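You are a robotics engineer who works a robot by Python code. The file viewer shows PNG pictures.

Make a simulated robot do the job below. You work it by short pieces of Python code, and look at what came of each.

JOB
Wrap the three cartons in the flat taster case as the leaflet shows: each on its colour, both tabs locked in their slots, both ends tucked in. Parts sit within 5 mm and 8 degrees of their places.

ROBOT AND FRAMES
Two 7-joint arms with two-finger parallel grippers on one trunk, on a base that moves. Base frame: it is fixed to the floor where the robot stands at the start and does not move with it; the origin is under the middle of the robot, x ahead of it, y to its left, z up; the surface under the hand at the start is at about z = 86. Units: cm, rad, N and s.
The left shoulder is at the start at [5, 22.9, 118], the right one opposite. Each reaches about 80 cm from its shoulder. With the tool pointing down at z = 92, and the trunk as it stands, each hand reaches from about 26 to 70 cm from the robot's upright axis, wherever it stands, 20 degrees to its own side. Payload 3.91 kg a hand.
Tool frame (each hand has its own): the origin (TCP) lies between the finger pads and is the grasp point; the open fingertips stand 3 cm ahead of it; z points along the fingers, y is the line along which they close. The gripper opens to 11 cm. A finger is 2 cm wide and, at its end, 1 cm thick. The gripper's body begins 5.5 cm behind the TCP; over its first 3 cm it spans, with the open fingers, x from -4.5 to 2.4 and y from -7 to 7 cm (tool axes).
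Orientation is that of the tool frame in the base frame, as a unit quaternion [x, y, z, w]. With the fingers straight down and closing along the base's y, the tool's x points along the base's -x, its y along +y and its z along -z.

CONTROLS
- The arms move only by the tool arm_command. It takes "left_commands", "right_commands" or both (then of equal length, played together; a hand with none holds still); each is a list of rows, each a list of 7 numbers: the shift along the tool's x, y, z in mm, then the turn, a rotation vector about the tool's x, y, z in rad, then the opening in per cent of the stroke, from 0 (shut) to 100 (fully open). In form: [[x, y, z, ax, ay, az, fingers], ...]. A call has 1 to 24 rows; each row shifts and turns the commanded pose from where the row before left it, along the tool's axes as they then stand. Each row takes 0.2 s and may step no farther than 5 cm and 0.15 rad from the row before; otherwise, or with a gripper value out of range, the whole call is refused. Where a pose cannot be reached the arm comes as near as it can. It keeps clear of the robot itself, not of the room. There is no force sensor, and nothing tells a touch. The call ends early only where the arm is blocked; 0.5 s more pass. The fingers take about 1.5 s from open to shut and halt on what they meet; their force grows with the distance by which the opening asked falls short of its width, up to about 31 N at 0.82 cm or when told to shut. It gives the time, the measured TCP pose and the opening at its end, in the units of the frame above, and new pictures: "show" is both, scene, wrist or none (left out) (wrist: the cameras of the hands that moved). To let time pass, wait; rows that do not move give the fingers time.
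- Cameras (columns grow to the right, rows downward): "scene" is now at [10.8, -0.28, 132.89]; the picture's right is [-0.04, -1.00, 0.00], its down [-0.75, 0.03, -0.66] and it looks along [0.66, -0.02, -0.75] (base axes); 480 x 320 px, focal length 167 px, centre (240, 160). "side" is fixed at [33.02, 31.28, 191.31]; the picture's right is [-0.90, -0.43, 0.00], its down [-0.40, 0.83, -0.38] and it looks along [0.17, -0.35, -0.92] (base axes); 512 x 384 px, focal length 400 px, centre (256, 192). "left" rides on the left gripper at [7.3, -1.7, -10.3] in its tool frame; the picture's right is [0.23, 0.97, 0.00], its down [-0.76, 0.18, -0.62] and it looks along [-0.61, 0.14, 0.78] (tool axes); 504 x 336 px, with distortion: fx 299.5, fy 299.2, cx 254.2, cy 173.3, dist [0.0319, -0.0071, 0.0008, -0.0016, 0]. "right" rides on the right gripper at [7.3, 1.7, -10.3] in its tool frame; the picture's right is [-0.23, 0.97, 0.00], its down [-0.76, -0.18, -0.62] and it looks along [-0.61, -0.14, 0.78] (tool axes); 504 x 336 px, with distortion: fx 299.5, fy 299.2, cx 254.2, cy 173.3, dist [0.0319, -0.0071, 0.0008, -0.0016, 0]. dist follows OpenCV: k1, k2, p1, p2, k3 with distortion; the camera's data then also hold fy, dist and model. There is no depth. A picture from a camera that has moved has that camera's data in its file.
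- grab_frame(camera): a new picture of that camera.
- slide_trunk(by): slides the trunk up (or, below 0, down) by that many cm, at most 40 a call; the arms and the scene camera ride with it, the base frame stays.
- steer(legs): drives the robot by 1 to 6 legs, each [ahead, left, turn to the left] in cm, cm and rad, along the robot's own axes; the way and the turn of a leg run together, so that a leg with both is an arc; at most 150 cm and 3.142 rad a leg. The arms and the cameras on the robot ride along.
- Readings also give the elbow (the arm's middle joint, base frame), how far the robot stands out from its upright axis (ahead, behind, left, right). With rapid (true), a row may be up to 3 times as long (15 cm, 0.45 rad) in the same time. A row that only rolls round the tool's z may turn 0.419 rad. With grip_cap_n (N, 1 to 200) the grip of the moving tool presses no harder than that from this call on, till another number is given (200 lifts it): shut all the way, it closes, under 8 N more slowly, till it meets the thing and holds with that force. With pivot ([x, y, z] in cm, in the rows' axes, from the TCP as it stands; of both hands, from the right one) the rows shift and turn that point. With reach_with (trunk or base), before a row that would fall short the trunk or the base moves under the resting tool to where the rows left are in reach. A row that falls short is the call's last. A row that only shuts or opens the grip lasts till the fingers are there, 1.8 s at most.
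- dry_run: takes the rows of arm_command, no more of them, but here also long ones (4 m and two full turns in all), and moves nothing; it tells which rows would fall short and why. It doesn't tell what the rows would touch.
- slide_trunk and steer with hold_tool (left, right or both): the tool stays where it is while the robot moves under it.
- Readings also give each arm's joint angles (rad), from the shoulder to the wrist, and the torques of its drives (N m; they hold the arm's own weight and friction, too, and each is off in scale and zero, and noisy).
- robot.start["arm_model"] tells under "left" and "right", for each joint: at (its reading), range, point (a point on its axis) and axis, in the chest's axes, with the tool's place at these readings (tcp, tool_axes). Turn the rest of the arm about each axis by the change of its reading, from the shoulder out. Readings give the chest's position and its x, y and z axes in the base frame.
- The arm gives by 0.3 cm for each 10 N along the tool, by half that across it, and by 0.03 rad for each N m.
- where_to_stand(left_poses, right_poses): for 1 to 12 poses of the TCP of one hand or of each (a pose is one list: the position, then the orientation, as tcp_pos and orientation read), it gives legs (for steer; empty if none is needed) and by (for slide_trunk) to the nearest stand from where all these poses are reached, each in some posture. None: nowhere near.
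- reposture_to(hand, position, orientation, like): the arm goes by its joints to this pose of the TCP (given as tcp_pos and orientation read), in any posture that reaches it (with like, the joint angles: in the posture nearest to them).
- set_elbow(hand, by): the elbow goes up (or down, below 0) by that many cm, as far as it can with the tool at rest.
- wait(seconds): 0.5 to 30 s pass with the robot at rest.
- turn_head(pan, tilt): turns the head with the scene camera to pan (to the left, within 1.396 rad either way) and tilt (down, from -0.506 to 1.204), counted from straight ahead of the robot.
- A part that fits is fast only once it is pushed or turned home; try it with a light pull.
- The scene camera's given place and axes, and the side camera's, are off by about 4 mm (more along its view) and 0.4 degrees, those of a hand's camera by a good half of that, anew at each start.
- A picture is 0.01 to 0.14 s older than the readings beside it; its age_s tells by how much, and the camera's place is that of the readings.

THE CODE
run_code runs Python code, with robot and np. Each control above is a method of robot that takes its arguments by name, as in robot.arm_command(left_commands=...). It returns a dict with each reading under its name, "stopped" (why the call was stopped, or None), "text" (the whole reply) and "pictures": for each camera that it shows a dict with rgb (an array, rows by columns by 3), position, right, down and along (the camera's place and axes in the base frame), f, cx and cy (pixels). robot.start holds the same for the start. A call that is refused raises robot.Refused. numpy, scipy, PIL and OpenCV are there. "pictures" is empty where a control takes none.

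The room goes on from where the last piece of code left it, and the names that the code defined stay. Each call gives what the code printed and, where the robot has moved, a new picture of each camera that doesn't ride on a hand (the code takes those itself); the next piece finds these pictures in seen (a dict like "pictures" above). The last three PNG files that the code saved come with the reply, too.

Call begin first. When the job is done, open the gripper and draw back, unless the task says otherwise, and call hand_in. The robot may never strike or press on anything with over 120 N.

Request:
begin()

```text
The code runs in /workdir/runs/start0.
time_s: 0.0
left_tcp_pos: [38.08, 17.02, 118.68]
left_orientation: [-0.001, 1.0, -0.001, -0.001]
left_finger_gap: 11.02
left_joint angles: [1.946, 0.761, -1.368, 1.892, 1.997, -1.906, 1.23]
left_joint torques: [7.39, -0.3, 5.49, -1.91, 0.02, -0.09, -0.05]
left_elbow: [27.0, 42.95, 126.91]
right_tcp_pos: [32.5, -13.48, 113.53]
right_orientation: [0.0, 1.0, 0.001, 0.0]
right_finger_gap: 11.01
right_joint angles: [1.581, 0.653, -1.037, 2.149, -1.246, 2.011, -1.571]
right_joint torques: [10.66, 0.61, 4.14, -1.57, 0.03, 0.02, 0.09]
right_elbow: [30.79, -40.46, 119.54]
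trunk travel left (down, up): [-40.0, 10.3]
robot x, y, heading: [-0.11, -0.33, 0.0]
stands out: [42.5, 29.5, 49.3, 47.3]
chest position: [-0.08, -0.04, 117.97]
chest axes: [[1.0, 0.0, 0.0], [0.0, 1.0, 0.0], [0.0, 0.0, 1.0]]
head pan, tilt: [-0.037, 0.855]
at 0 s; pictures: scene, side
```

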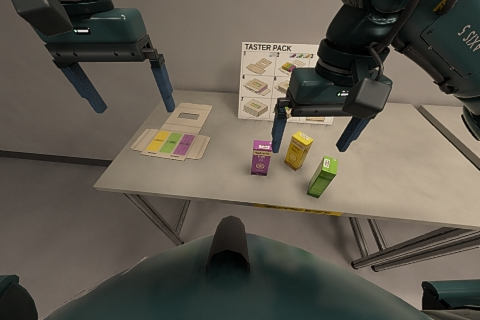

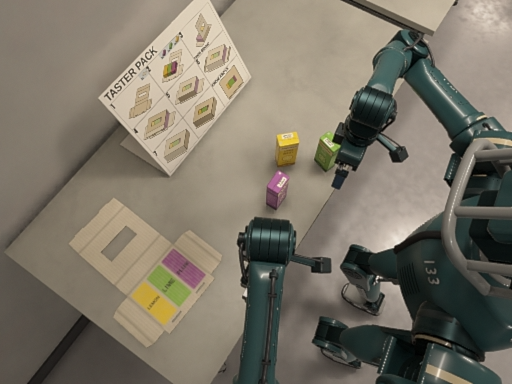

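```python
import json
from PIL import Image
print({k:(v if k not in('pictures','arm_model','text') else '...') for k,v in robot.start.items()})
print(robot.start['arm_model'])
def save(p,name,scale=2):
    im=Image.fromarray(p['rgb']); im=im.resize((im.width*scale,im.height*scale),Image.LANCZOS); im.save(name)
for c in ['left','right','side']:
    r=robot.grab_frame(camera=c)
    p=r['pictures'][c]
    print(c,{k:v for k,v in p.items() if k!='rgb'})
    save(p,c+'.png',2 if c!='side' else 3)
```

```text
{'stopped': None, 'text': '...', 'time_s': 0.0, 'left_tcp_pos': [38.08, 17.02, 118.68], 'left_orientation': [-0.001, 1.0, -0.001, -0.001], 'left_finger_gap': 11.02, 'left_joint angles': [1.946, 0.761, -1.368, 1.892, 1.997, -1.906, 1.23], 'left_joint torques': [7.39, -0.3, 5.49, -1.91, 0.02, -0.09, -0.05], 'left_elbow': [27.0, 42.95, 126.91], 'right_tcp_pos': [32.5, -13.48, 113.53], 'right_orientation': [0.0, 1.0, 0.001, 0.0], 'right_finger_gap': 11.01, 'right_joint angles': [1.581, 0.653, -1.037, 2.149, -1.246, 2.011, -1.571], 'right_joint torques': [10.66, 0.61, 4.14, -1.57, 0.03, 0.02, 0.09], 'right_elbow': [30.79, -40.46, 119.54], 'trunk travel left (down, up)': [-40.0, 10.3], 'robot x, y, heading': [-0.11, -0.33, 0.0], 'stands out': [42.5, 29.5, 49.3, 47.3], 'chest position': [-0.08, -0.04, 117.97], 'chest axes': [[1.0, 0.0, 0.0], [0.0, 1.0, 0.0], [0.0, 0.0, 1.0]], 'head pan, tilt': [-0.037, 0.855], 'pictures': '...', 'arm_model': '...'}
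{'left': {'at': [1.94569, 0.76184, -1.36747, 1.89159, 1.99648, -1.90538, 1.23098], 'range': [[-1.15192, 2.96706], [-0.40143, 2.56563], [-2.56563, 2.56563], [0.03491, 2.51327], [-2.86234, 2.86234], [-2.00713, 2.00713], [-3.00197, 3.00197]], 'point': [[5.0, 16.46, 0.0], [5.0, 22.9, 0.0], [11.26, 29.32, 2.46], [26.98, 42.88, 9.08], [31.63, 35.2, 13.03], [38.05, 17.04, 19.75], [38.04, 17.03, 14.25]], 'axis': [[0.0, -1.0, 0.0], [-0.3662, 0.0, 0.9305], [-0.6733, -0.6902, -0.265], [0.4883, -0.1461, -0.8603], [-0.3144, 0.8902, -0.3297], [-0.943, -0.3327, 0.0012], [0.0007, 0.0017, 1.0]], 'slides': [False, False, False, False, False, False, False], 'tcp': [38.03, 17.0, 0.75], 'tool_axes': [[-1.0, 0.0007, 0.0007], [0.0007, 1.0, -0.0017], [-0.0007, -0.0017, -1.0]]}, 'right': {'at': [1.58179, 0.65345, -1.03638, 2.14815, -1.24651, 2.00992, -1.57062], 'range': [[-1.15192, 2.96706], [-0.40143, 2.56563], [-2.56563, 2.56563], [0.03491, 2.51327], [-2.86234, 2.86234], [-2.00713, 2.00713], [-3.00197, 3.00197]], 'point': [[5.0, -16.46, 0.0], [5.0, -22.9, 0.0], [12.38, -28.55, 0.08], [30.65, -40.38, 1.3], [32.54, -31.97, 5.98], [32.55, -13.52, 14.68], [32.55, -13.51, 9.18]], 'axis': [[0.0, -1.0, 0.0], [0.0111, 0.0, -0.9999], [0.7939, -0.6079, 0.0088], [-0.3192, -0.4044, 0.8571], [0.0002, 0.9043, 0.4268], [-1.0, 0.0004, -0.0004], [0.0004, 0.0018, -1.0]], 'slides': [False, False, False, False, False, False, False], 'tcp': [32.56, -13.49, -4.32], 'tool_axes': [[-1.0, 0.0007, -0.0004], [0.0007, 1.0, 0.0018], [0.0004, 0.0018, -1.0]]}}
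left {'position': array([ 30.86,  15.31, 129.02]), 'right': array([-0.2274,  0.9738, -0.0019]), 'down': array([0.7618, 0.1791, 0.6226]), 'along': array([ 0.6066,  0.1401, -0.7826]), 'f': 299.5, 'cx': 254.2, 'cy': 173.3, 'fy': 299.2, 'dist': array([ 0.0319, -0.0071,  0.0008, -0.0016,  0.    ]), 'model': 'radial', 'age_s': 0.042}
right {'position': array([ 25.27, -11.65, 123.96]), 'right': array([0.2301, 0.9732, 0.0014]), 'down': array([ 0.761 , -0.1808,  0.6231]), 'along': array([ 0.6066, -0.1422, -0.7822]), 'f': 299.5, 'cx': 254.2, 'cy': 173.3, 'fy': 299.2, 'dist': array([ 0.0319, -0.0071,  0.0008, -0.0016,  0.    ]), 'model': 'radial', 'age_s': 0.047}
side {'position': array([ 33.02,  31.28, 191.31]), 'right': array([-0.9019, -0.432 ,  0.    ]), 'down': array([-0.399 ,  0.8328, -0.3837]), 'along': array([ 0.1658, -0.3461, -0.9234]), 'f': 400.5, 'cx': 256.0, 'cy': 192.0, 'age_s': 0.079}
at 0 s; pictures: left.png, right.png, side.png
```

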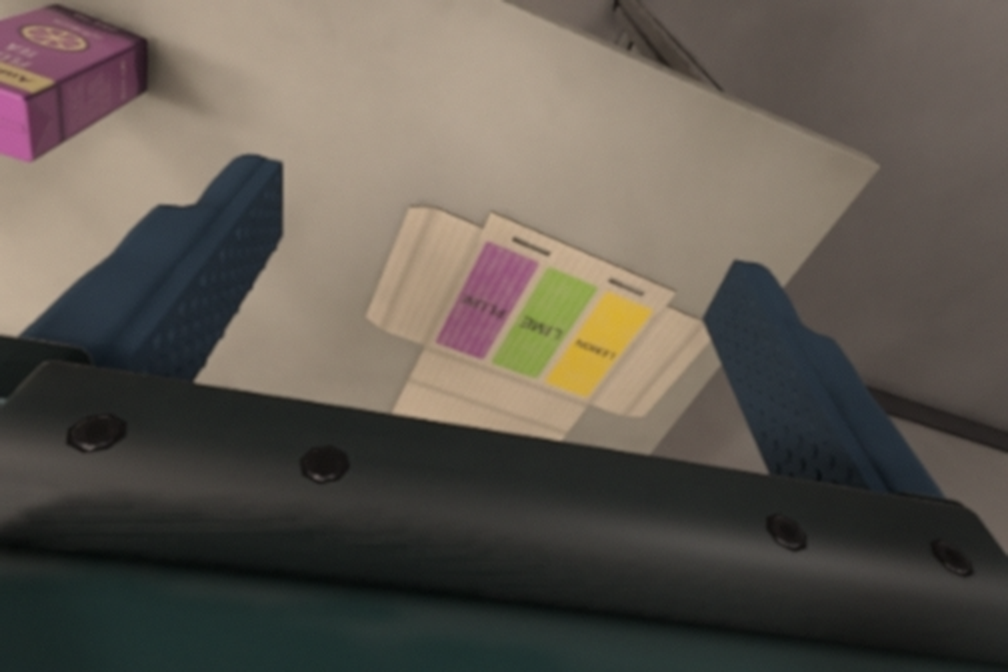

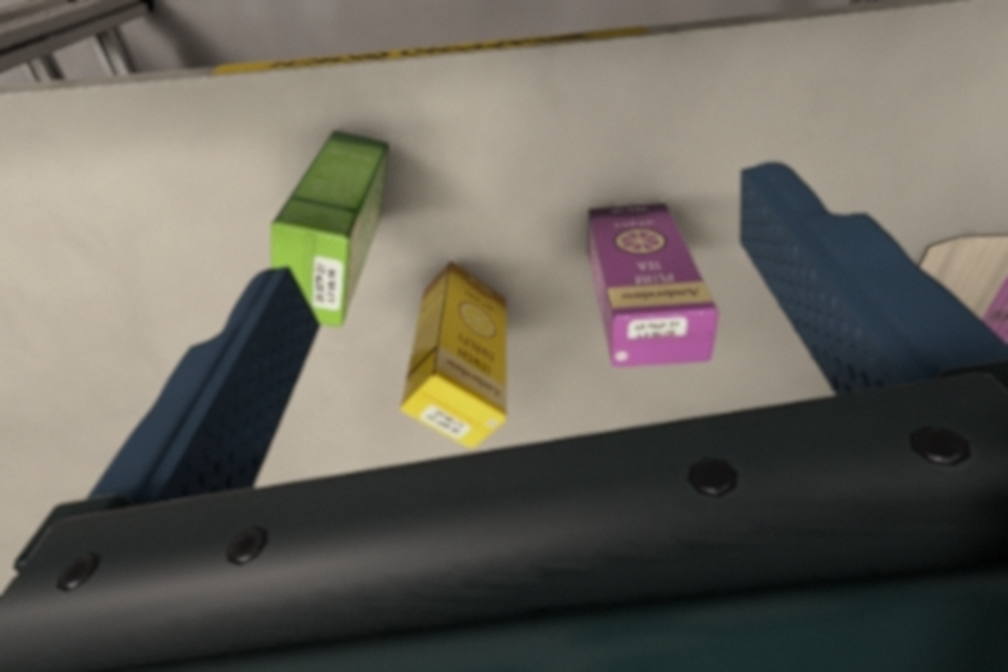

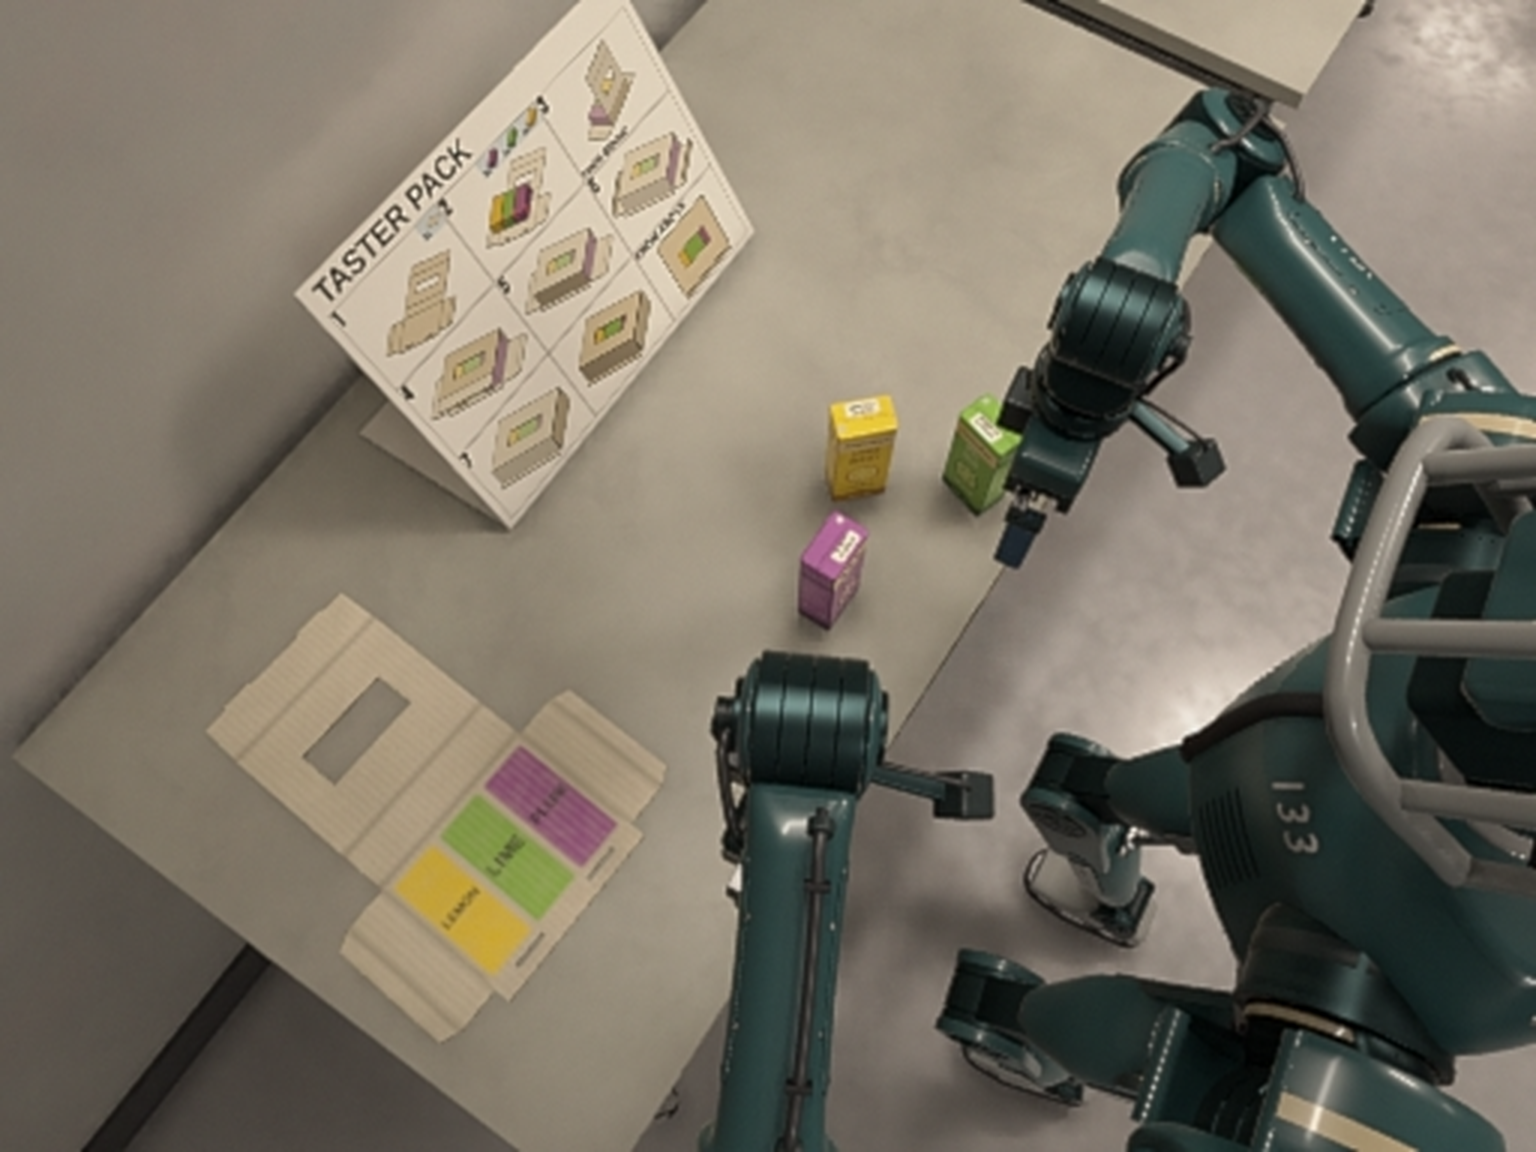

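```python
open('/workdir/h.py','w').write('''
import numpy as np, cv2, time
from PIL import Image, ImageDraw
from scipy.spatial.transform import Rotation as Rot
np.set_printoptions(precision=3,suppress=True,linewidth=150)
def ray(p,u,v):
    f=p['f'];fy=p.get('fy',f)
    if 'dist' in p:
        K=np.array([[f,0,p['cx']],[0,fy,p['cy']],[0,0,1.]])
        x,y=cv2.undistortPoints(np.array([[[u,v]]],float),K,np.array(p['dist'],float)).ravel()
    else:
        x=(u-p['cx'])/f;y=(v-p['cy'])/fy
    d=np.array(p['along'])+x*np.array(p['right'])+y*np.array(p['down'])
    return d/np.linalg.norm(d)
def onz(p,u,v,z):
    d=ray(p,u,v);o=np.array(p['position']);return o+d*(z-o[2])/d[2]
def onplane(p,u,v,P,n):
    d=ray(p,u,v);o=np.array(p['position']);return o+d*np.dot(np.array(P)-o,n)/np.dot(d,n)
def proj(p,X):
    X=np.atleast_2d(X)-np.array(p['position'])
    z=X@np.array(p['along']);x=X@np.array(p['right'])/z;y=X@np.array(p['down'])/z
    if 'dist' in p:
        k1,k2,p1,p2,k3=p['dist'];r2=x*x+y*y;s=1+k1*r2+k2*r2*r2+k3*r2**3
        x,y=x*s+2*p1*x*y+p2*(r2+2*x*x),y*s+p1*(r2+2*y*y)+2*p2*x*y
    return np.c_[x*p['f']+p['cx'],y*p.get('fy',p['f'])+p['cy']]
def tri(obs):
    A=np.zeros((3,3));b=np.zeros(3)
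    for p,u,v in obs:
        d=ray(p,u,v);M=np.eye(3)-np.outer(d,d);A+=M;b+=M@np.array(p['position'])
    X=np.linalg.solve(A,b)
    return X,[np.round(proj(p,X)[0]-[u,v],1).tolist() for p,u,v in obs]
def save(p,name,scale=2,box=None,rot=0,pts=None,lines=None):
    im=Image.fromarray(p['rgb'])
    if box is None: box=(0,0,im.width,im.height)
    im=im.crop(box)
    im=im.resize((int(im.width*scale),int(im.height*scale)),Image.BICUBIC)
    d=ImageDraw.Draw(im)
    T=lambda q:((q[0]+0.5-box[0])*scale,(q[1]+0.5-box[1])*scale)
    if pts is not None:
        for q in proj(p,np.array(pts,float)):
            x,y=T(q);d.ellipse([x-2,y-2,x+2,y+2],outline=(255,0,0))
    if lines is not None:
        for L in lines:
            d.line([T(q) for q in proj(p,np.array(L,float))],fill=(255,0,0))
    if rot: im=im.rotate(rot,expand=True)
    im.save(name)
def rect(p,O,ex,ey,xr,yr,ppc=30):
    # picture of a plane: columns along ex, rows along ey
    xs=np.arange(xr[0],xr[1],1/ppc);ys=np.arange(yr[0],yr[1],1/ppc)
    X,Y=np.meshgrid(xs,ys)
    P=np.array(O)+X[...,None]*np.array(ex)+Y[...,None]*np.array(ey)
    uv=proj(p,P.reshape(-1,3)).reshape(X.shape+(2,)).astype(np.float32)
    return cv2.remap(p['rgb'],uv[...,0],uv[...,1],cv2.INTER_CUBIC)
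def grid(img,xr,yr,ppc,step=1,lab=2,full=False):
    im=Image.fromarray(img);d=ImageDraw.Draw(im)
    for x in np.arange(np.ceil(xr[0]),xr[1],step):
        for y in np.arange(np.ceil(yr[0]),yr[1],step):
            a,b=(x-xr[0])*ppc,(y-yr[0])*ppc
            d.line([a-1,b,a+1,b],fill=(255,0,0));d.line([a,b-1,a,b+1],fill=(255,0,0))
        if x%lab==0: d.text(((x-xr[0])*ppc-4,1),'%g'%x,fill=(0,0,255))
    for y in np.arange(np.ceil(yr[0]),yr[1],step):
        if y%lab==0: d.text((1,(y-yr[0])*ppc-5),'%g'%y,fill=(0,0,255))
    return im
def unit(v):
    v=np.array(v,float);return v/np.linalg.norm(v)
def RZY(z,y):
    z=unit(z);y=np.array(y,float);y=unit(y-z*(y@z));return np.c_[np.cross(y,z),y,z]
def RZX(z,x):
    z=unit(z);x=np.array(x,float);x=unit(x-z*(x@z));return np.c_[x,np.cross(z,x),z]
def rv(axis,deg): return Rot.from_rotvec(unit(axis)*np.radians(deg)).as_matrix()
''')
exec(open('/workdir/h.py').read())
S=robot.grab_frame(camera='side')['pictures']['side']; C=robot.grab_frame(camera='scene')['pictures']['scene']
Lp=robot.grab_frame(camera='left')['pictures']['left'];Rp=robot.grab_frame(camera='right')['pictures']['right']
print('corner front-left',tri([(S,510/3,997/3),(Lp,674/2,291/2)]))
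print('corner front-right',tri([(S,641/3,833/3),(Lp,491/2,212/2)]))
for n,(u,v) in dict(fl=(510,997),fr=(641,833),br=(342,594),bl=(207,732),tabcorner=(14,760),leafL=(510,527),leafR=(755,232),edge1=(890,750),edge2=(1010,570),edge3=(635,1150),ledge=(520,1150)).items():
    print(n,onz(S,u/3,v/3,86))
print(onz(C,94,187,86),onz(C,479,227,86),onz(C,166,90,86))
print('leaf top L',tri([(S,296/3,293/3),(C,242,42)]))
save(S,'a.png',6,box=(100,0,260,180),rot=-45)
save(S,'b.png',6,box=(60,190,230,355))
```

```text
corner front-left (array([54.751, 35.101, 86.582]), [[0.0, 0.0], [-0.1, 0.1]])
corner front-right (array([51.326, 18.572, 86.394]), [[0.0, 0.2], [-0.4, 0.1]])
fl [54.887 35.11  86.   ]
fr [51.431 18.471 86.   ]
br [87.378 10.827 86.   ]
bl [90.923 27.356 86.   ]
tabcorner [104.932  36.913  86.   ]
leafL [76.61 -2.05 86.  ]
leafR [ 70.533 -43.781  86.   ]
edge1 [34.788  2.304 86.   ]
edge2 [ 31.436 -18.693  86.   ]
edge3 [40.159 40.756 86.   ]
ledge [48.373 44.69  86.   ]
[41.573 46.19  86.   ] [ 24.723 -66.655  86.   ] [107.105  39.458  86.   ]
leaf top L (array([ 90.695,  -3.828, 113.148]), [[0.1, -0.6], [-0.3, 0.2]])
at 0 s; pictures: a.png, b.png
```

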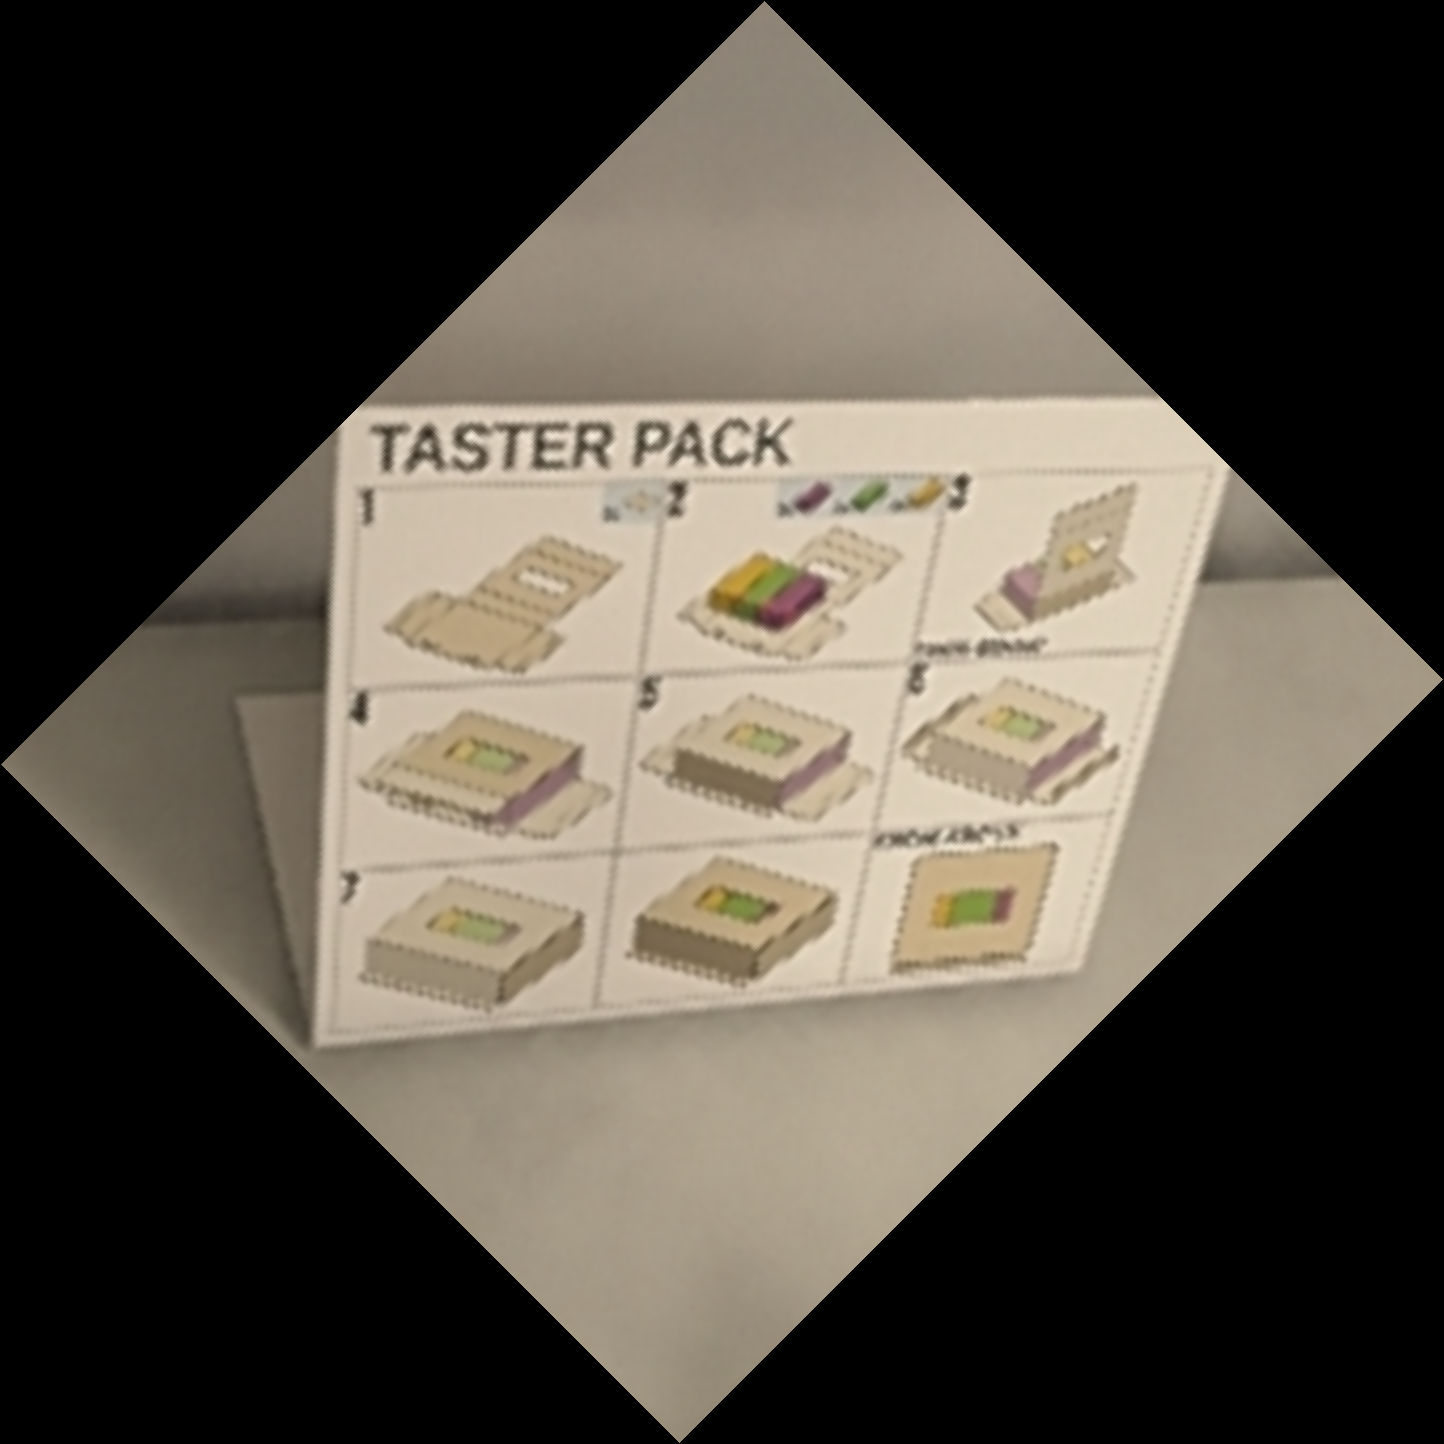

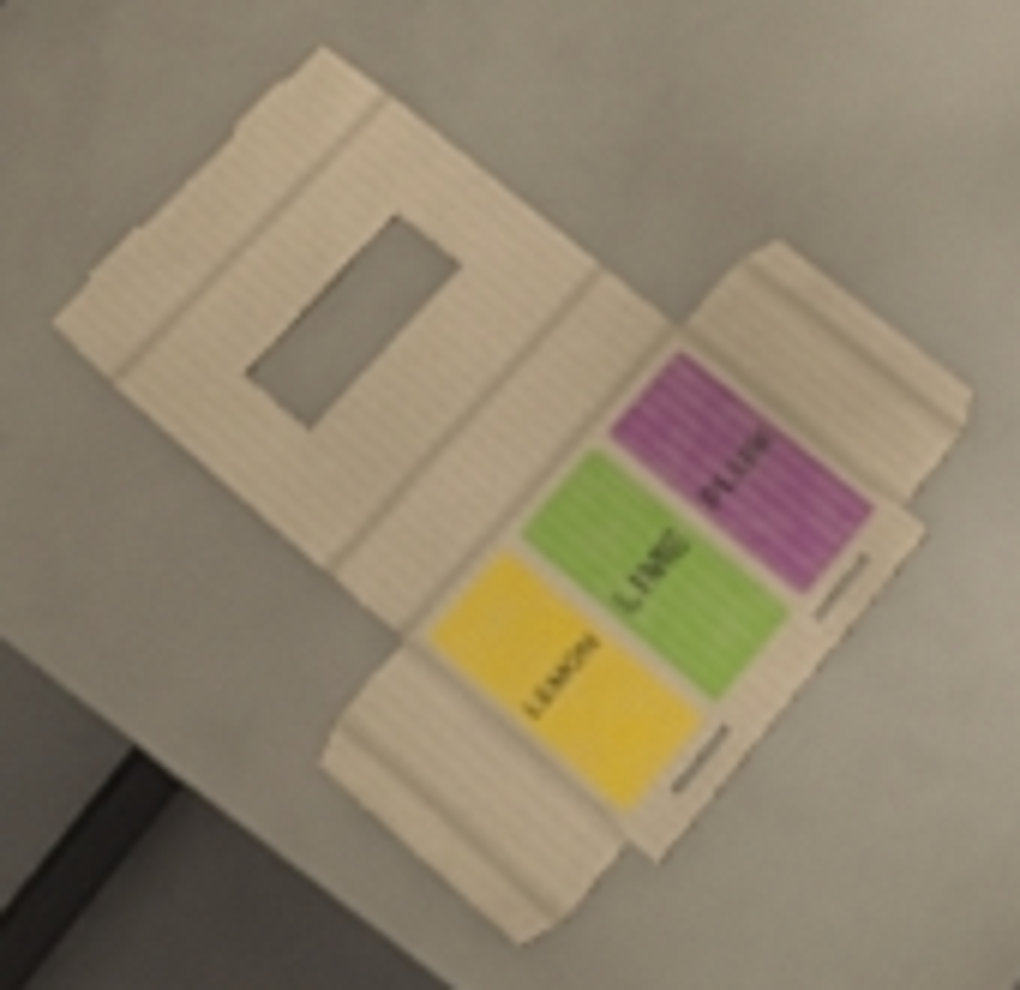

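```python
open('/workdir/m.py','w').write('''
ST={}
def upd(r):
    for k,v in r.items():
        if k not in('pictures',): ST[k]=v
    return r
def pose(h): return np.array(ST[h+'_tcp_pos'],float),Rot.from_quat(ST[h+'_orientation']).as_matrix()
def sync(h=None):
    for k in ([h] if h else ['left','right']): CMD[k]=pose(k)
def interp(p0,R0,g0,wps,step,rstep):
    out=[]
    for w in wps:
        p1=np.array(w[0],float) if w[0] is not None else p0
        R1=w[1] if len(w)>1 and w[1] is not None else R0
        g1=w[2] if len(w)>2 and w[2] is not None else g0
        r=Rot.from_matrix(R0.T@R1).as_rotvec()
        n=max(1,int(np.ceil(max(np.linalg.norm(p1-p0)/step,np.linalg.norm(r)/rstep)-1e-6)))
        if len(w)>3: n=max(n,w[3])
        for i in range(1,n+1):
            out.append((p0+(p1-p0)*i/n,R0@Rot.from_rotvec(r*i/n).as_matrix(),g1))
        p0,R0,g0=p1,R1,g1
    return out
def torows(p,R,seq):
    rows=[]
    for q,Q,g in seq:
        rows.append([float(x) for x in list(R.T@(q-p)*10)+list(Rot.from_matrix(R.T@Q).as_rotvec())+[g]]);p,R=q,Q
    return rows
def rep(h):
    p,R=pose(h);c,Cc=CMD[h]
    print(' ',h,'tcp',p,'err',p-c,'rot err deg',np.degrees(Rot.from_matrix(R@Cc.T).as_rotvec()).round(1),'gap',ST[h+'_finger_gap'],'q',np.round(ST[h+'_joint angles'],2))
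def go(left=None,right=None,step=2.5,rstep=0.12,quiet=False,**kw):
    seqs={}
    for h,w in(('left',left),('right',right)):
        if w is not None: seqs[h]=interp(*CMD[h],GR[h],w,step,rstep)
    n=max(len(s) for s in seqs.values())
    for h in seqs: seqs[h]+= [seqs[h][-1]]*(n-len(seqs[h]))
    nc=int(np.ceil(n/24));sz=int(np.ceil(n/nc))
    for i in range(0,n,sz):
        a={h+'_commands':torows(*CMD[h],s[i:i+sz]) for h,s in seqs.items()}
        r=upd(robot.arm_command(**a,**kw))
        for h,s in seqs.items():
            q,Q,g=s[i:i+sz][-1];CMD[h]=(q,Q);GR[h]=g
        if r['stopped']:
            print('STOPPED',r['stopped']);print(r['text'])
            for h in seqs: rep(h);sync(h)
            raise RuntimeError('stopped')
    if not quiet:
        for h in seqs: rep(h)
    return r
def dry(h,wps,frm=None):
    seq=interp(*CMD[h],GR[h],wps,1e3,10)
    r=robot.dry_run(**{h+'_commands':torows(*CMD[h],seq)})
    print(r['text']);return r
def grip(h,g,cap=None):
    kw={} if cap is None else dict(grip_cap_n=cap)
    return go(**{h:[(None,None,g)]},**kw)
def shot(c): 
    r=robot.grab_frame(camera=c);return r['pictures'][c]
def quat(R): return Rot.from_matrix(R).as_quat().tolist()
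def repost(h,p,R,like=None):
    kw={} if like is None else dict(like=[float(x) for x in like])
    r=upd(robot.reposture_to(hand=h,position=[float(x) for x in p],orientation=quat(R),**kw))
    if r['stopped']: print('STOPPED',r['stopped'])
    sync(h);rep(h);return r
''')
exec(open('/workdir/m.py').read())
upd(robot.start);CMD={};GR={'left':100,'right':100};sync()
DOWN=RZY([0,0,-1],[0,1,0])
Rl=rv([0,0,1],-8)@rv([0,1,0],-45)@DOWN
print(Rl)
dry('right',[([45,-17,115],Rl),([66,-18,108],Rl)])
```

```text
[[-0.7    0.139  0.7  ]
 [ 0.098  0.99  -0.098]
 [-0.707  0.    -0.707]]
every row is in reach
at 0 s; pictures: scene, side
```

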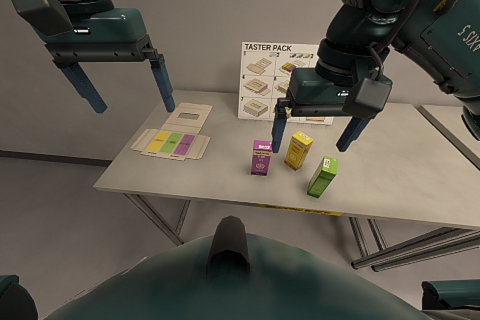

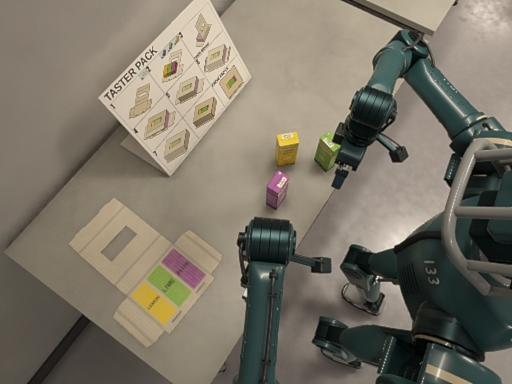

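```python
go(right=[([45,-17,115],Rl),([65,-22,110],Rl)])
P=shot('right');save(P,'a.png',3,rot=180)
```

```text
right tcp [ 65.25 -21.99 110.19] err [0.25 0.01 0.19] rot err deg [ 0.1  0.1 -0.3] gap 11.01 q [ 1.65  0.68 -1.51  1.5  -2.17  1.25 -2.1 ]
at 4 s; pictures: scene, side, a.png
```

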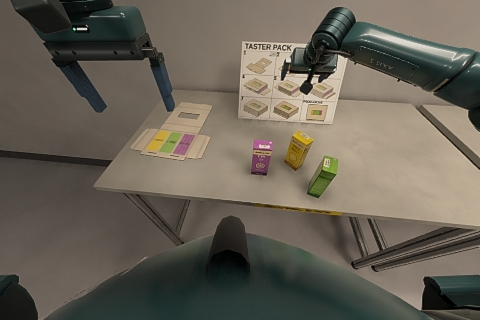

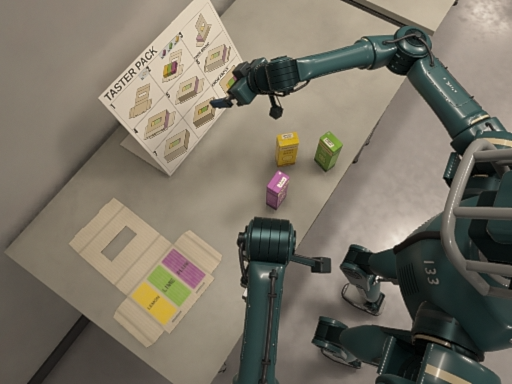

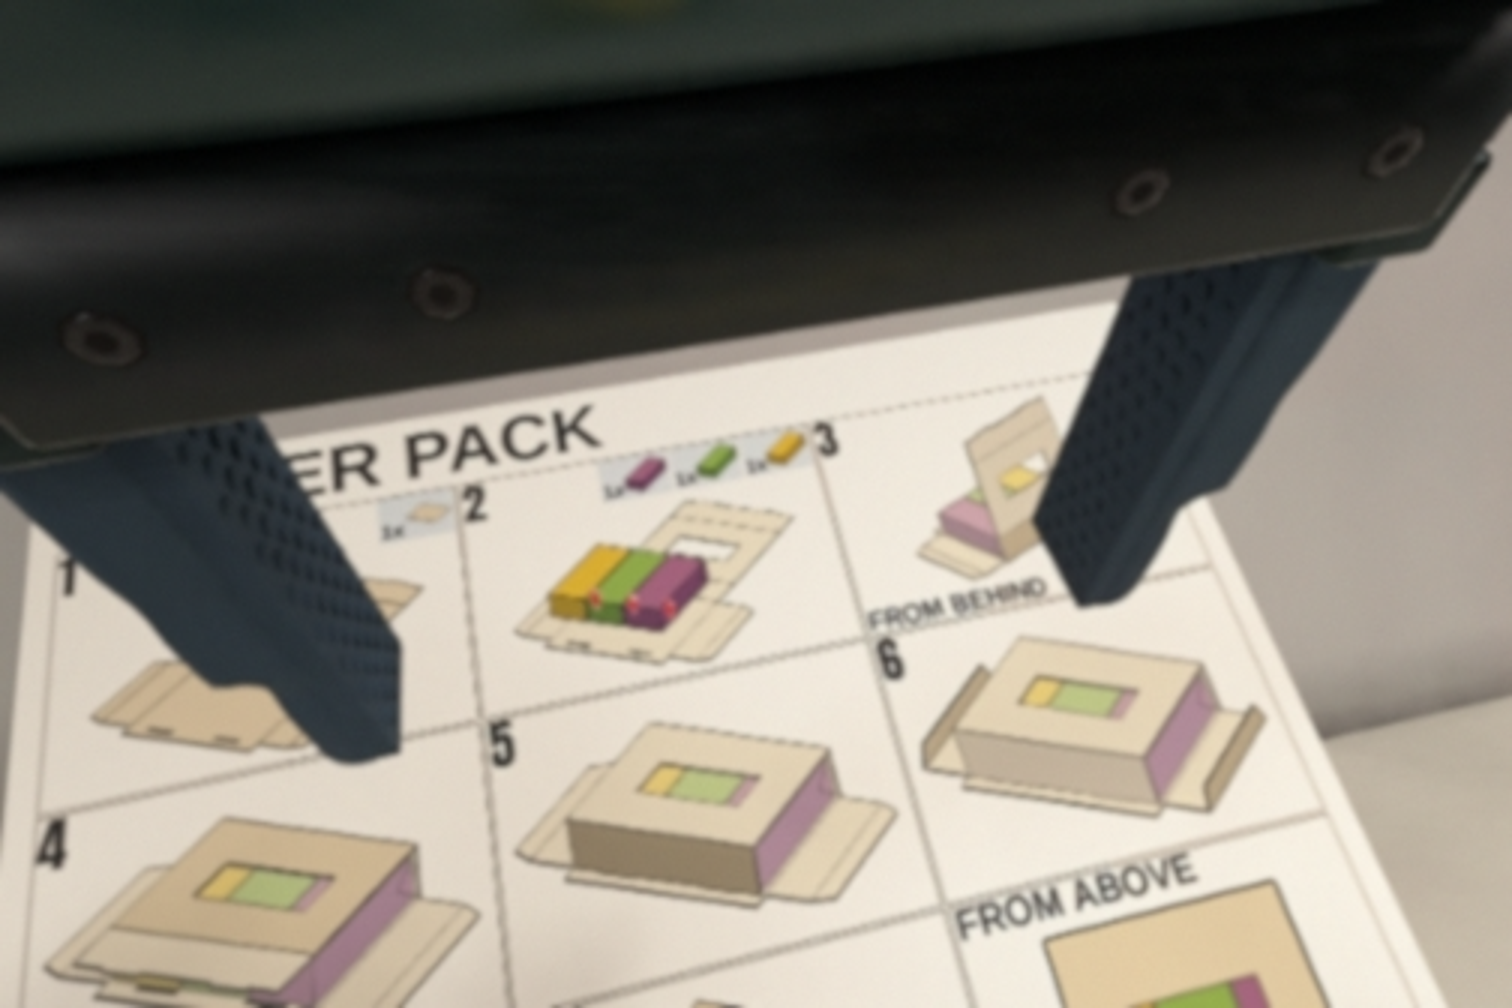

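```python
CAMP={'left':np.array([7.3,-1.7,-10.3]),'right':np.array([7.3,1.7,-10.3])}
def lookpose(h,T,R,dist):
    # target seen between the finger tips
    d=unit(np.array([0,0,5.])-CAMP[h]);d=unit(np.array([-0.42,-np.sign(CAMP[h][1])*0.11,0.9]))
    cam=np.array(T)-dist*(R@d)
    return cam-R@CAMP[h]
LO=np.array([76.61,-2.05,86]);Lx=unit(np.array([70.533,-43.781,86])-LO);Ly=np.array([90.695,-3.828,113.148])-LO;Ly=unit(Ly-Lx*(Ly@Lx));Ln=np.cross(Lx,Ly);print(Ln)
im=rect(P,LO,Lx,-Ly,(0,43),(-31,0),30);Image.fromarray(im).save('a.png')
Rl2=rv([0,0,1],-8)@rv([0,1,0],-38)@DOWN
T=LO+Lx*21+Ly*21.5
p=lookpose('right',T,Rl2,21);print(T,p)
for s in(-1,1): print(((p+Rl2@[0,6*s,3])-LO)@Ln)
print(((p+Rl2@[-4.5,0,-5.5])-LO)@Ln)
dry('right',[(p,Rl2)])
```

```text
[-0.877  0.128  0.463]
[ 83.442 -24.266 105.053] [ 77.084 -22.755 110.901]
5.719616547408139
5.772578349622917
11.628266606136114
every row is in reach
at 4 s; pictures: scene, side, a.png
```

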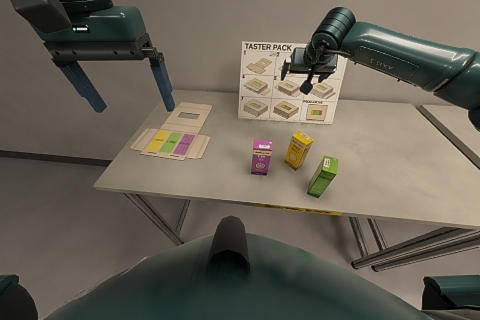

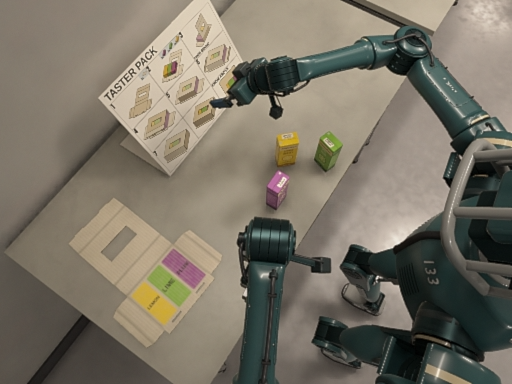

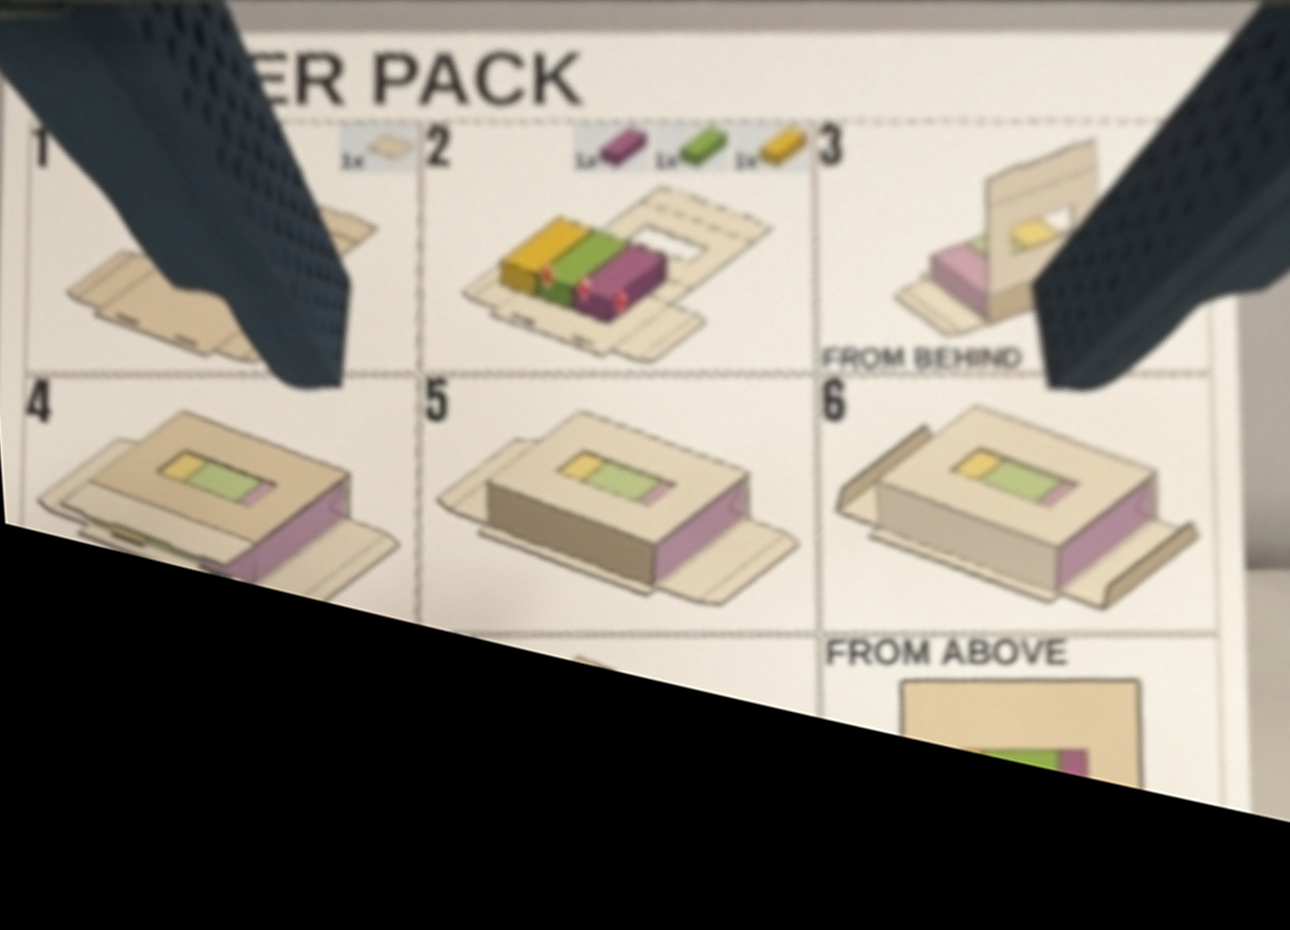

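```python
ims=[]
for (a,b,dist) in [(20.5,22,21),(9,12,24),(20,6,27)]:
    T=LO+Lx*a+Ly*b
    p=lookpose('right',T,Rl2,dist)
    print(p,p+Rl2@CAMP['right'])
    go(right=[(p,Rl2)])
    P=shot('right');ims.append(P)
Image.fromarray(rect(ims[0],LO,Lx,-Ly,(13,29),(-28,-17),70)).save('a.png')
Image.fromarray(rect(ims[1],LO,Lx,-Ly,(0,20),(-19,-5),60)).save('b.png')
Image.fromarray(rect(ims[2],LO,Lx,-Ly,(0,40),(-18,0),36)).save('c.png')
```

```text
[ 77.385 -22.294 111.344] [ 65.645 -18.927 114.966]
  right tcp [ 77.04 -22.23 111.62] err [-0.345  0.064  0.276] rot err deg [ 0.1 -0.1 -0.1] gap 11.01 q [ 1.7   0.06 -1.41  0.2  -1.9   1.09 -2.83]
[ 71.872  -9.549 103.835] [ 60.132  -6.183 107.457]
  right tcp [ 71.3   -9.67 103.87] err [-0.572 -0.121  0.035] rot err deg [-0.1 -0.1 -0.3] gap 11.01 q [ 1.59  0.17 -1.56  0.89 -2.1   1.17 -2.17]
[ 64.95  -19.337  99.871] [ 53.211 -15.97  103.493]
  right tcp [ 64.48 -19.43  99.77] err [-0.47  -0.093 -0.101] rot err deg [ 0.2 -0.2 -0. ] gap 11.01 q [ 1.49  0.61 -1.55  1.45 -2.22  1.19 -2.03]
at 9 s; pictures: scene, side, a.png, b.png, c.png
```

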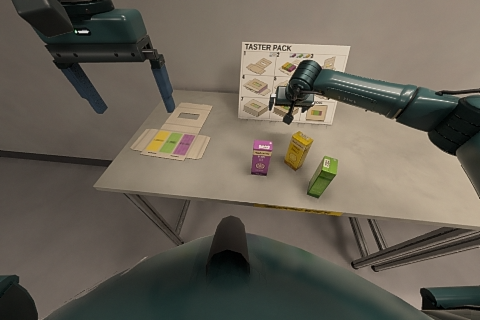

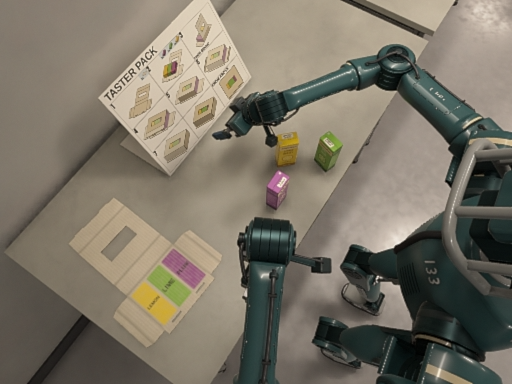

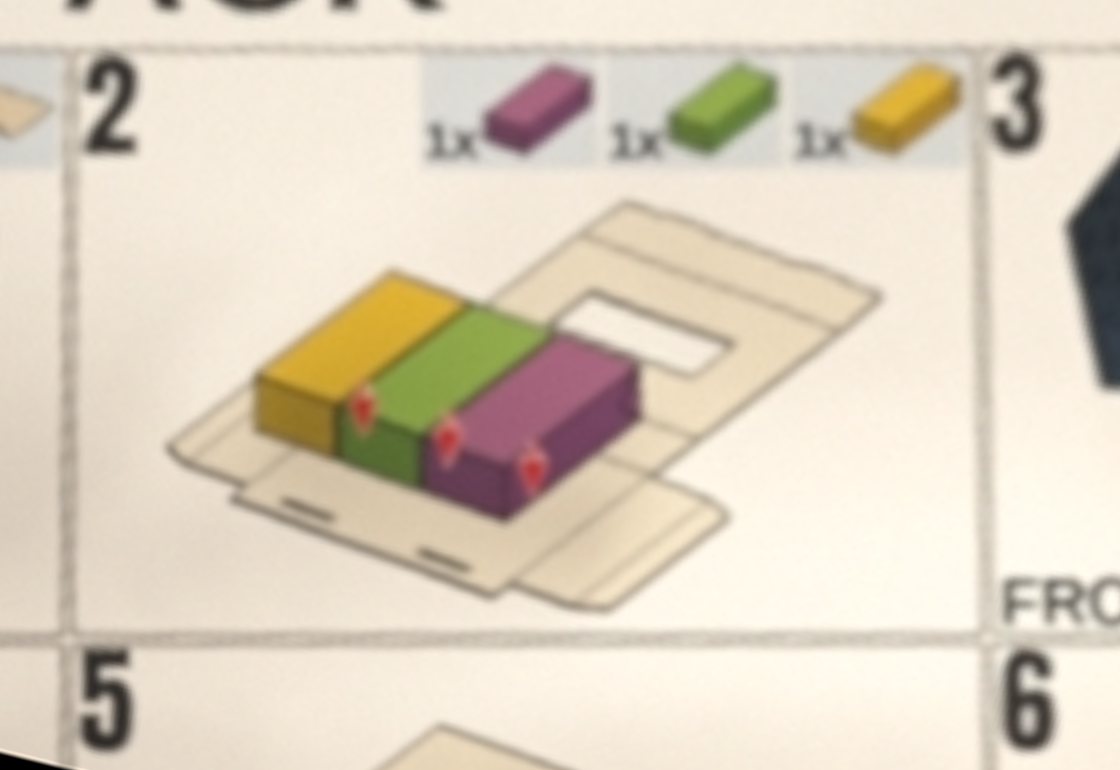

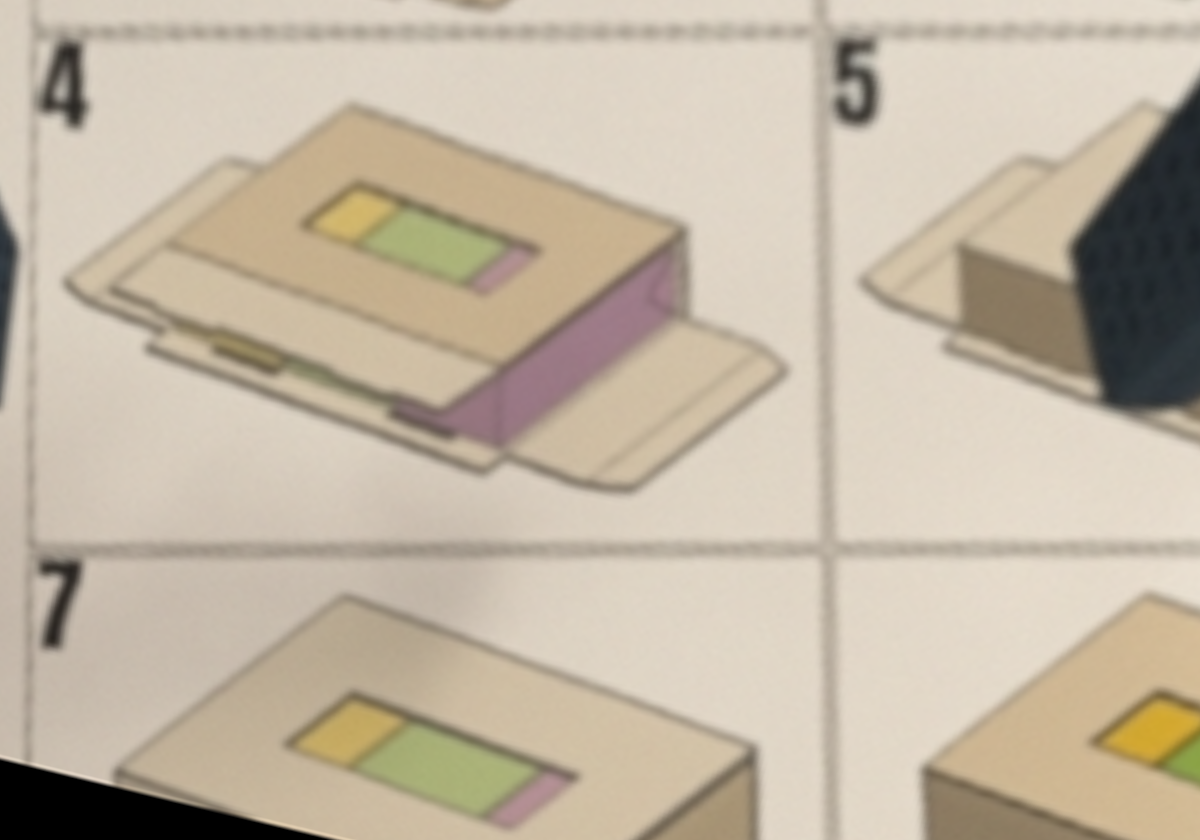

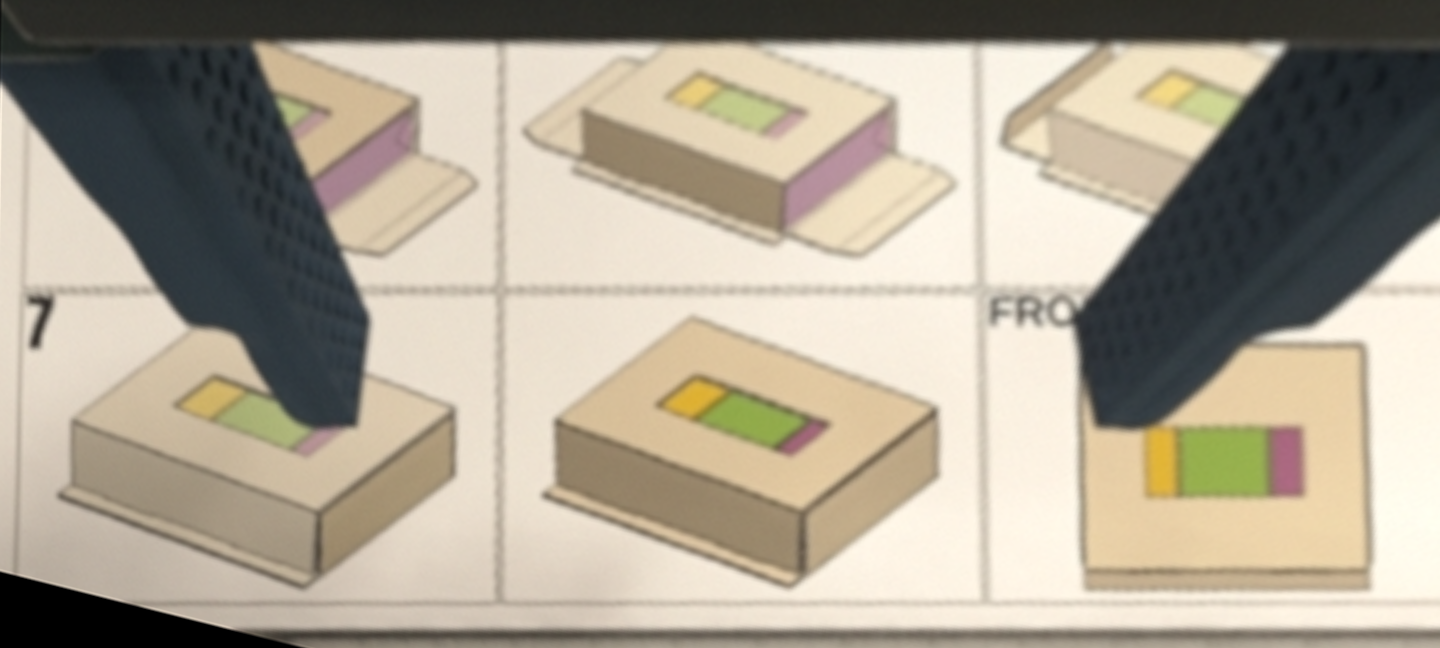

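```python
print(ST['text'])
go(right=[([60,-19,110],Rl2),([50,-17,112],DOWN)])
print(ST['chest position'],ST['robot x, y, heading'])
go(right=[([50,-17,112],DOWN)])
sync('right')
go(right=[([46,-17,108],DOWN)])
RA=shot('right');save(RA,'a.png',3,rot=180)
go(left=[([56,25,108],rv([0,0,1],-11.7)@DOWN)])
LA=shot('left');save(LA,'b.png',3,rot=180)
print(ST['text'])
```

```text
time_s: 8.8
left_tcp_pos: [38.13, 17.04, 118.63]
left_orientation: [-0.001, 1.0, -0.001, -0.001]
left_finger_gap: 11.02
left_joint angles: [1.944, 0.763, -1.367, 1.892, 1.995, -1.906, 1.232]
left_joint torques: [8.37, -0.42, 5.33, -1.94, 0.14, -0.16, -0.12]
left_elbow: [27.05, 43.05, 126.98]
right_tcp_pos: [64.48, -19.43, 99.77]
right_orientation: [0.067, 0.943, -0.021, 0.326]
right_finger_gap: 11.01
right_joint angles: [1.491, 0.606, -1.553, 1.452, -2.22, 1.194, -2.026]
right_joint torques: [15.36, 0.94, 6.02, 0.11, -0.4, -0.09, 0.03]
right_elbow: [31.52, -38.75, 116.02]
right joints allow a turn about the tool's z of: [5.585, -1.047]
trunk travel left (down, up): [-40.0, 10.3]
robot x, y, heading: [-0.11, -0.33, 0.0]
stands out: [68.0, 29.5, 49.3, 45.2]
chest position: [0.01, 0.12, 117.93]
chest axes: [[1.0, 0.0, -0.0006], [0.0, 1.0, -0.0001], [0.0006, 0.0001, 1.0]]
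head pan, tilt: [-0.037, 0.855]
  right tcp [ 49.56 -17.1  112.22] err [-0.44 -0.1   0.22] rot err deg [ 0.  -0.1  0.2] gap 11.01 q [ 1.76  0.62 -1.43  1.53 -1.43  1.83 -2.2 ]
[-0.04, 0.1, 117.91] [-0.11, -0.33, 0.0]
  right tcp [ 49.57 -17.09 112.2 ] err [-0.43 -0.09  0.2 ] rot err deg [ 0.  -0.1  0.2] gap 11.01 q [ 1.76  0.62 -1.43  1.53 -1.43  1.83 -2.2 ]
  right tcp [ 46.   -16.93 107.91] err [ 0.    0.07 -0.09] rot err deg [ 0.1 -0.3 -0.3] gap 11.01 q [ 1.69  0.71 -1.44  1.75 -1.45  1.75 -2.08]
  left tcp [ 55.93  24.99 108.05] err [-0.07 -0.01  0.05] rot err deg [ 0.  0. -0.] gap 11.02 q [ 1.78  0.65 -1.62  1.25  1.7  -1.7   0.4 ]
time_s: 15.1
left_tcp_pos: [55.93, 24.99, 108.05]
left_orientation: [0.102, 0.995, 0.0, 0.0]
left_finger_gap: 11.02
left_joint angles: [1.775, 0.653, -1.616, 1.25, 1.7, -1.696, 0.398]
left_joint torques: [11.22, 0.64, 5.17, -0.36, -0.05, -0.04, 0.0]
left_elbow: [30.32, 40.28, 123.14]
right_tcp_pos: [45.96, -17.07, 108.03]
right_orientation: [0.003, 1.0, 0.001, 0.003]
right_finger_gap: 11.01
right_joint angles: [1.686, 0.707, -1.44, 1.744, -1.452, 1.756, -2.082]
right_joint torques: [12.75, 0.2, 5.63, -0.56, 0.06, 0.06, 0.05]
right_elbow: [29.66, -41.71, 121.31]
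left joints allow a turn about the tool's z of: [3.316, -2.618]
trunk travel left (down, up): [-40.0, 10.3]
robot x, y, heading: [-0.11, -0.33, 0.0]
stands out: [60.7, 29.5, 46.4, 48.0]
chest position: [-0.04, 0.11, 117.92]
chest axes: [[1.0, 0.0, 0.0001], [0.0, 1.0, 0.0], [-0.0001, 0.0, 1.0]]
head pan, tilt: [-0.037, 0.855]
at 15 s; pictures: scene, side, a.png, b.png
```

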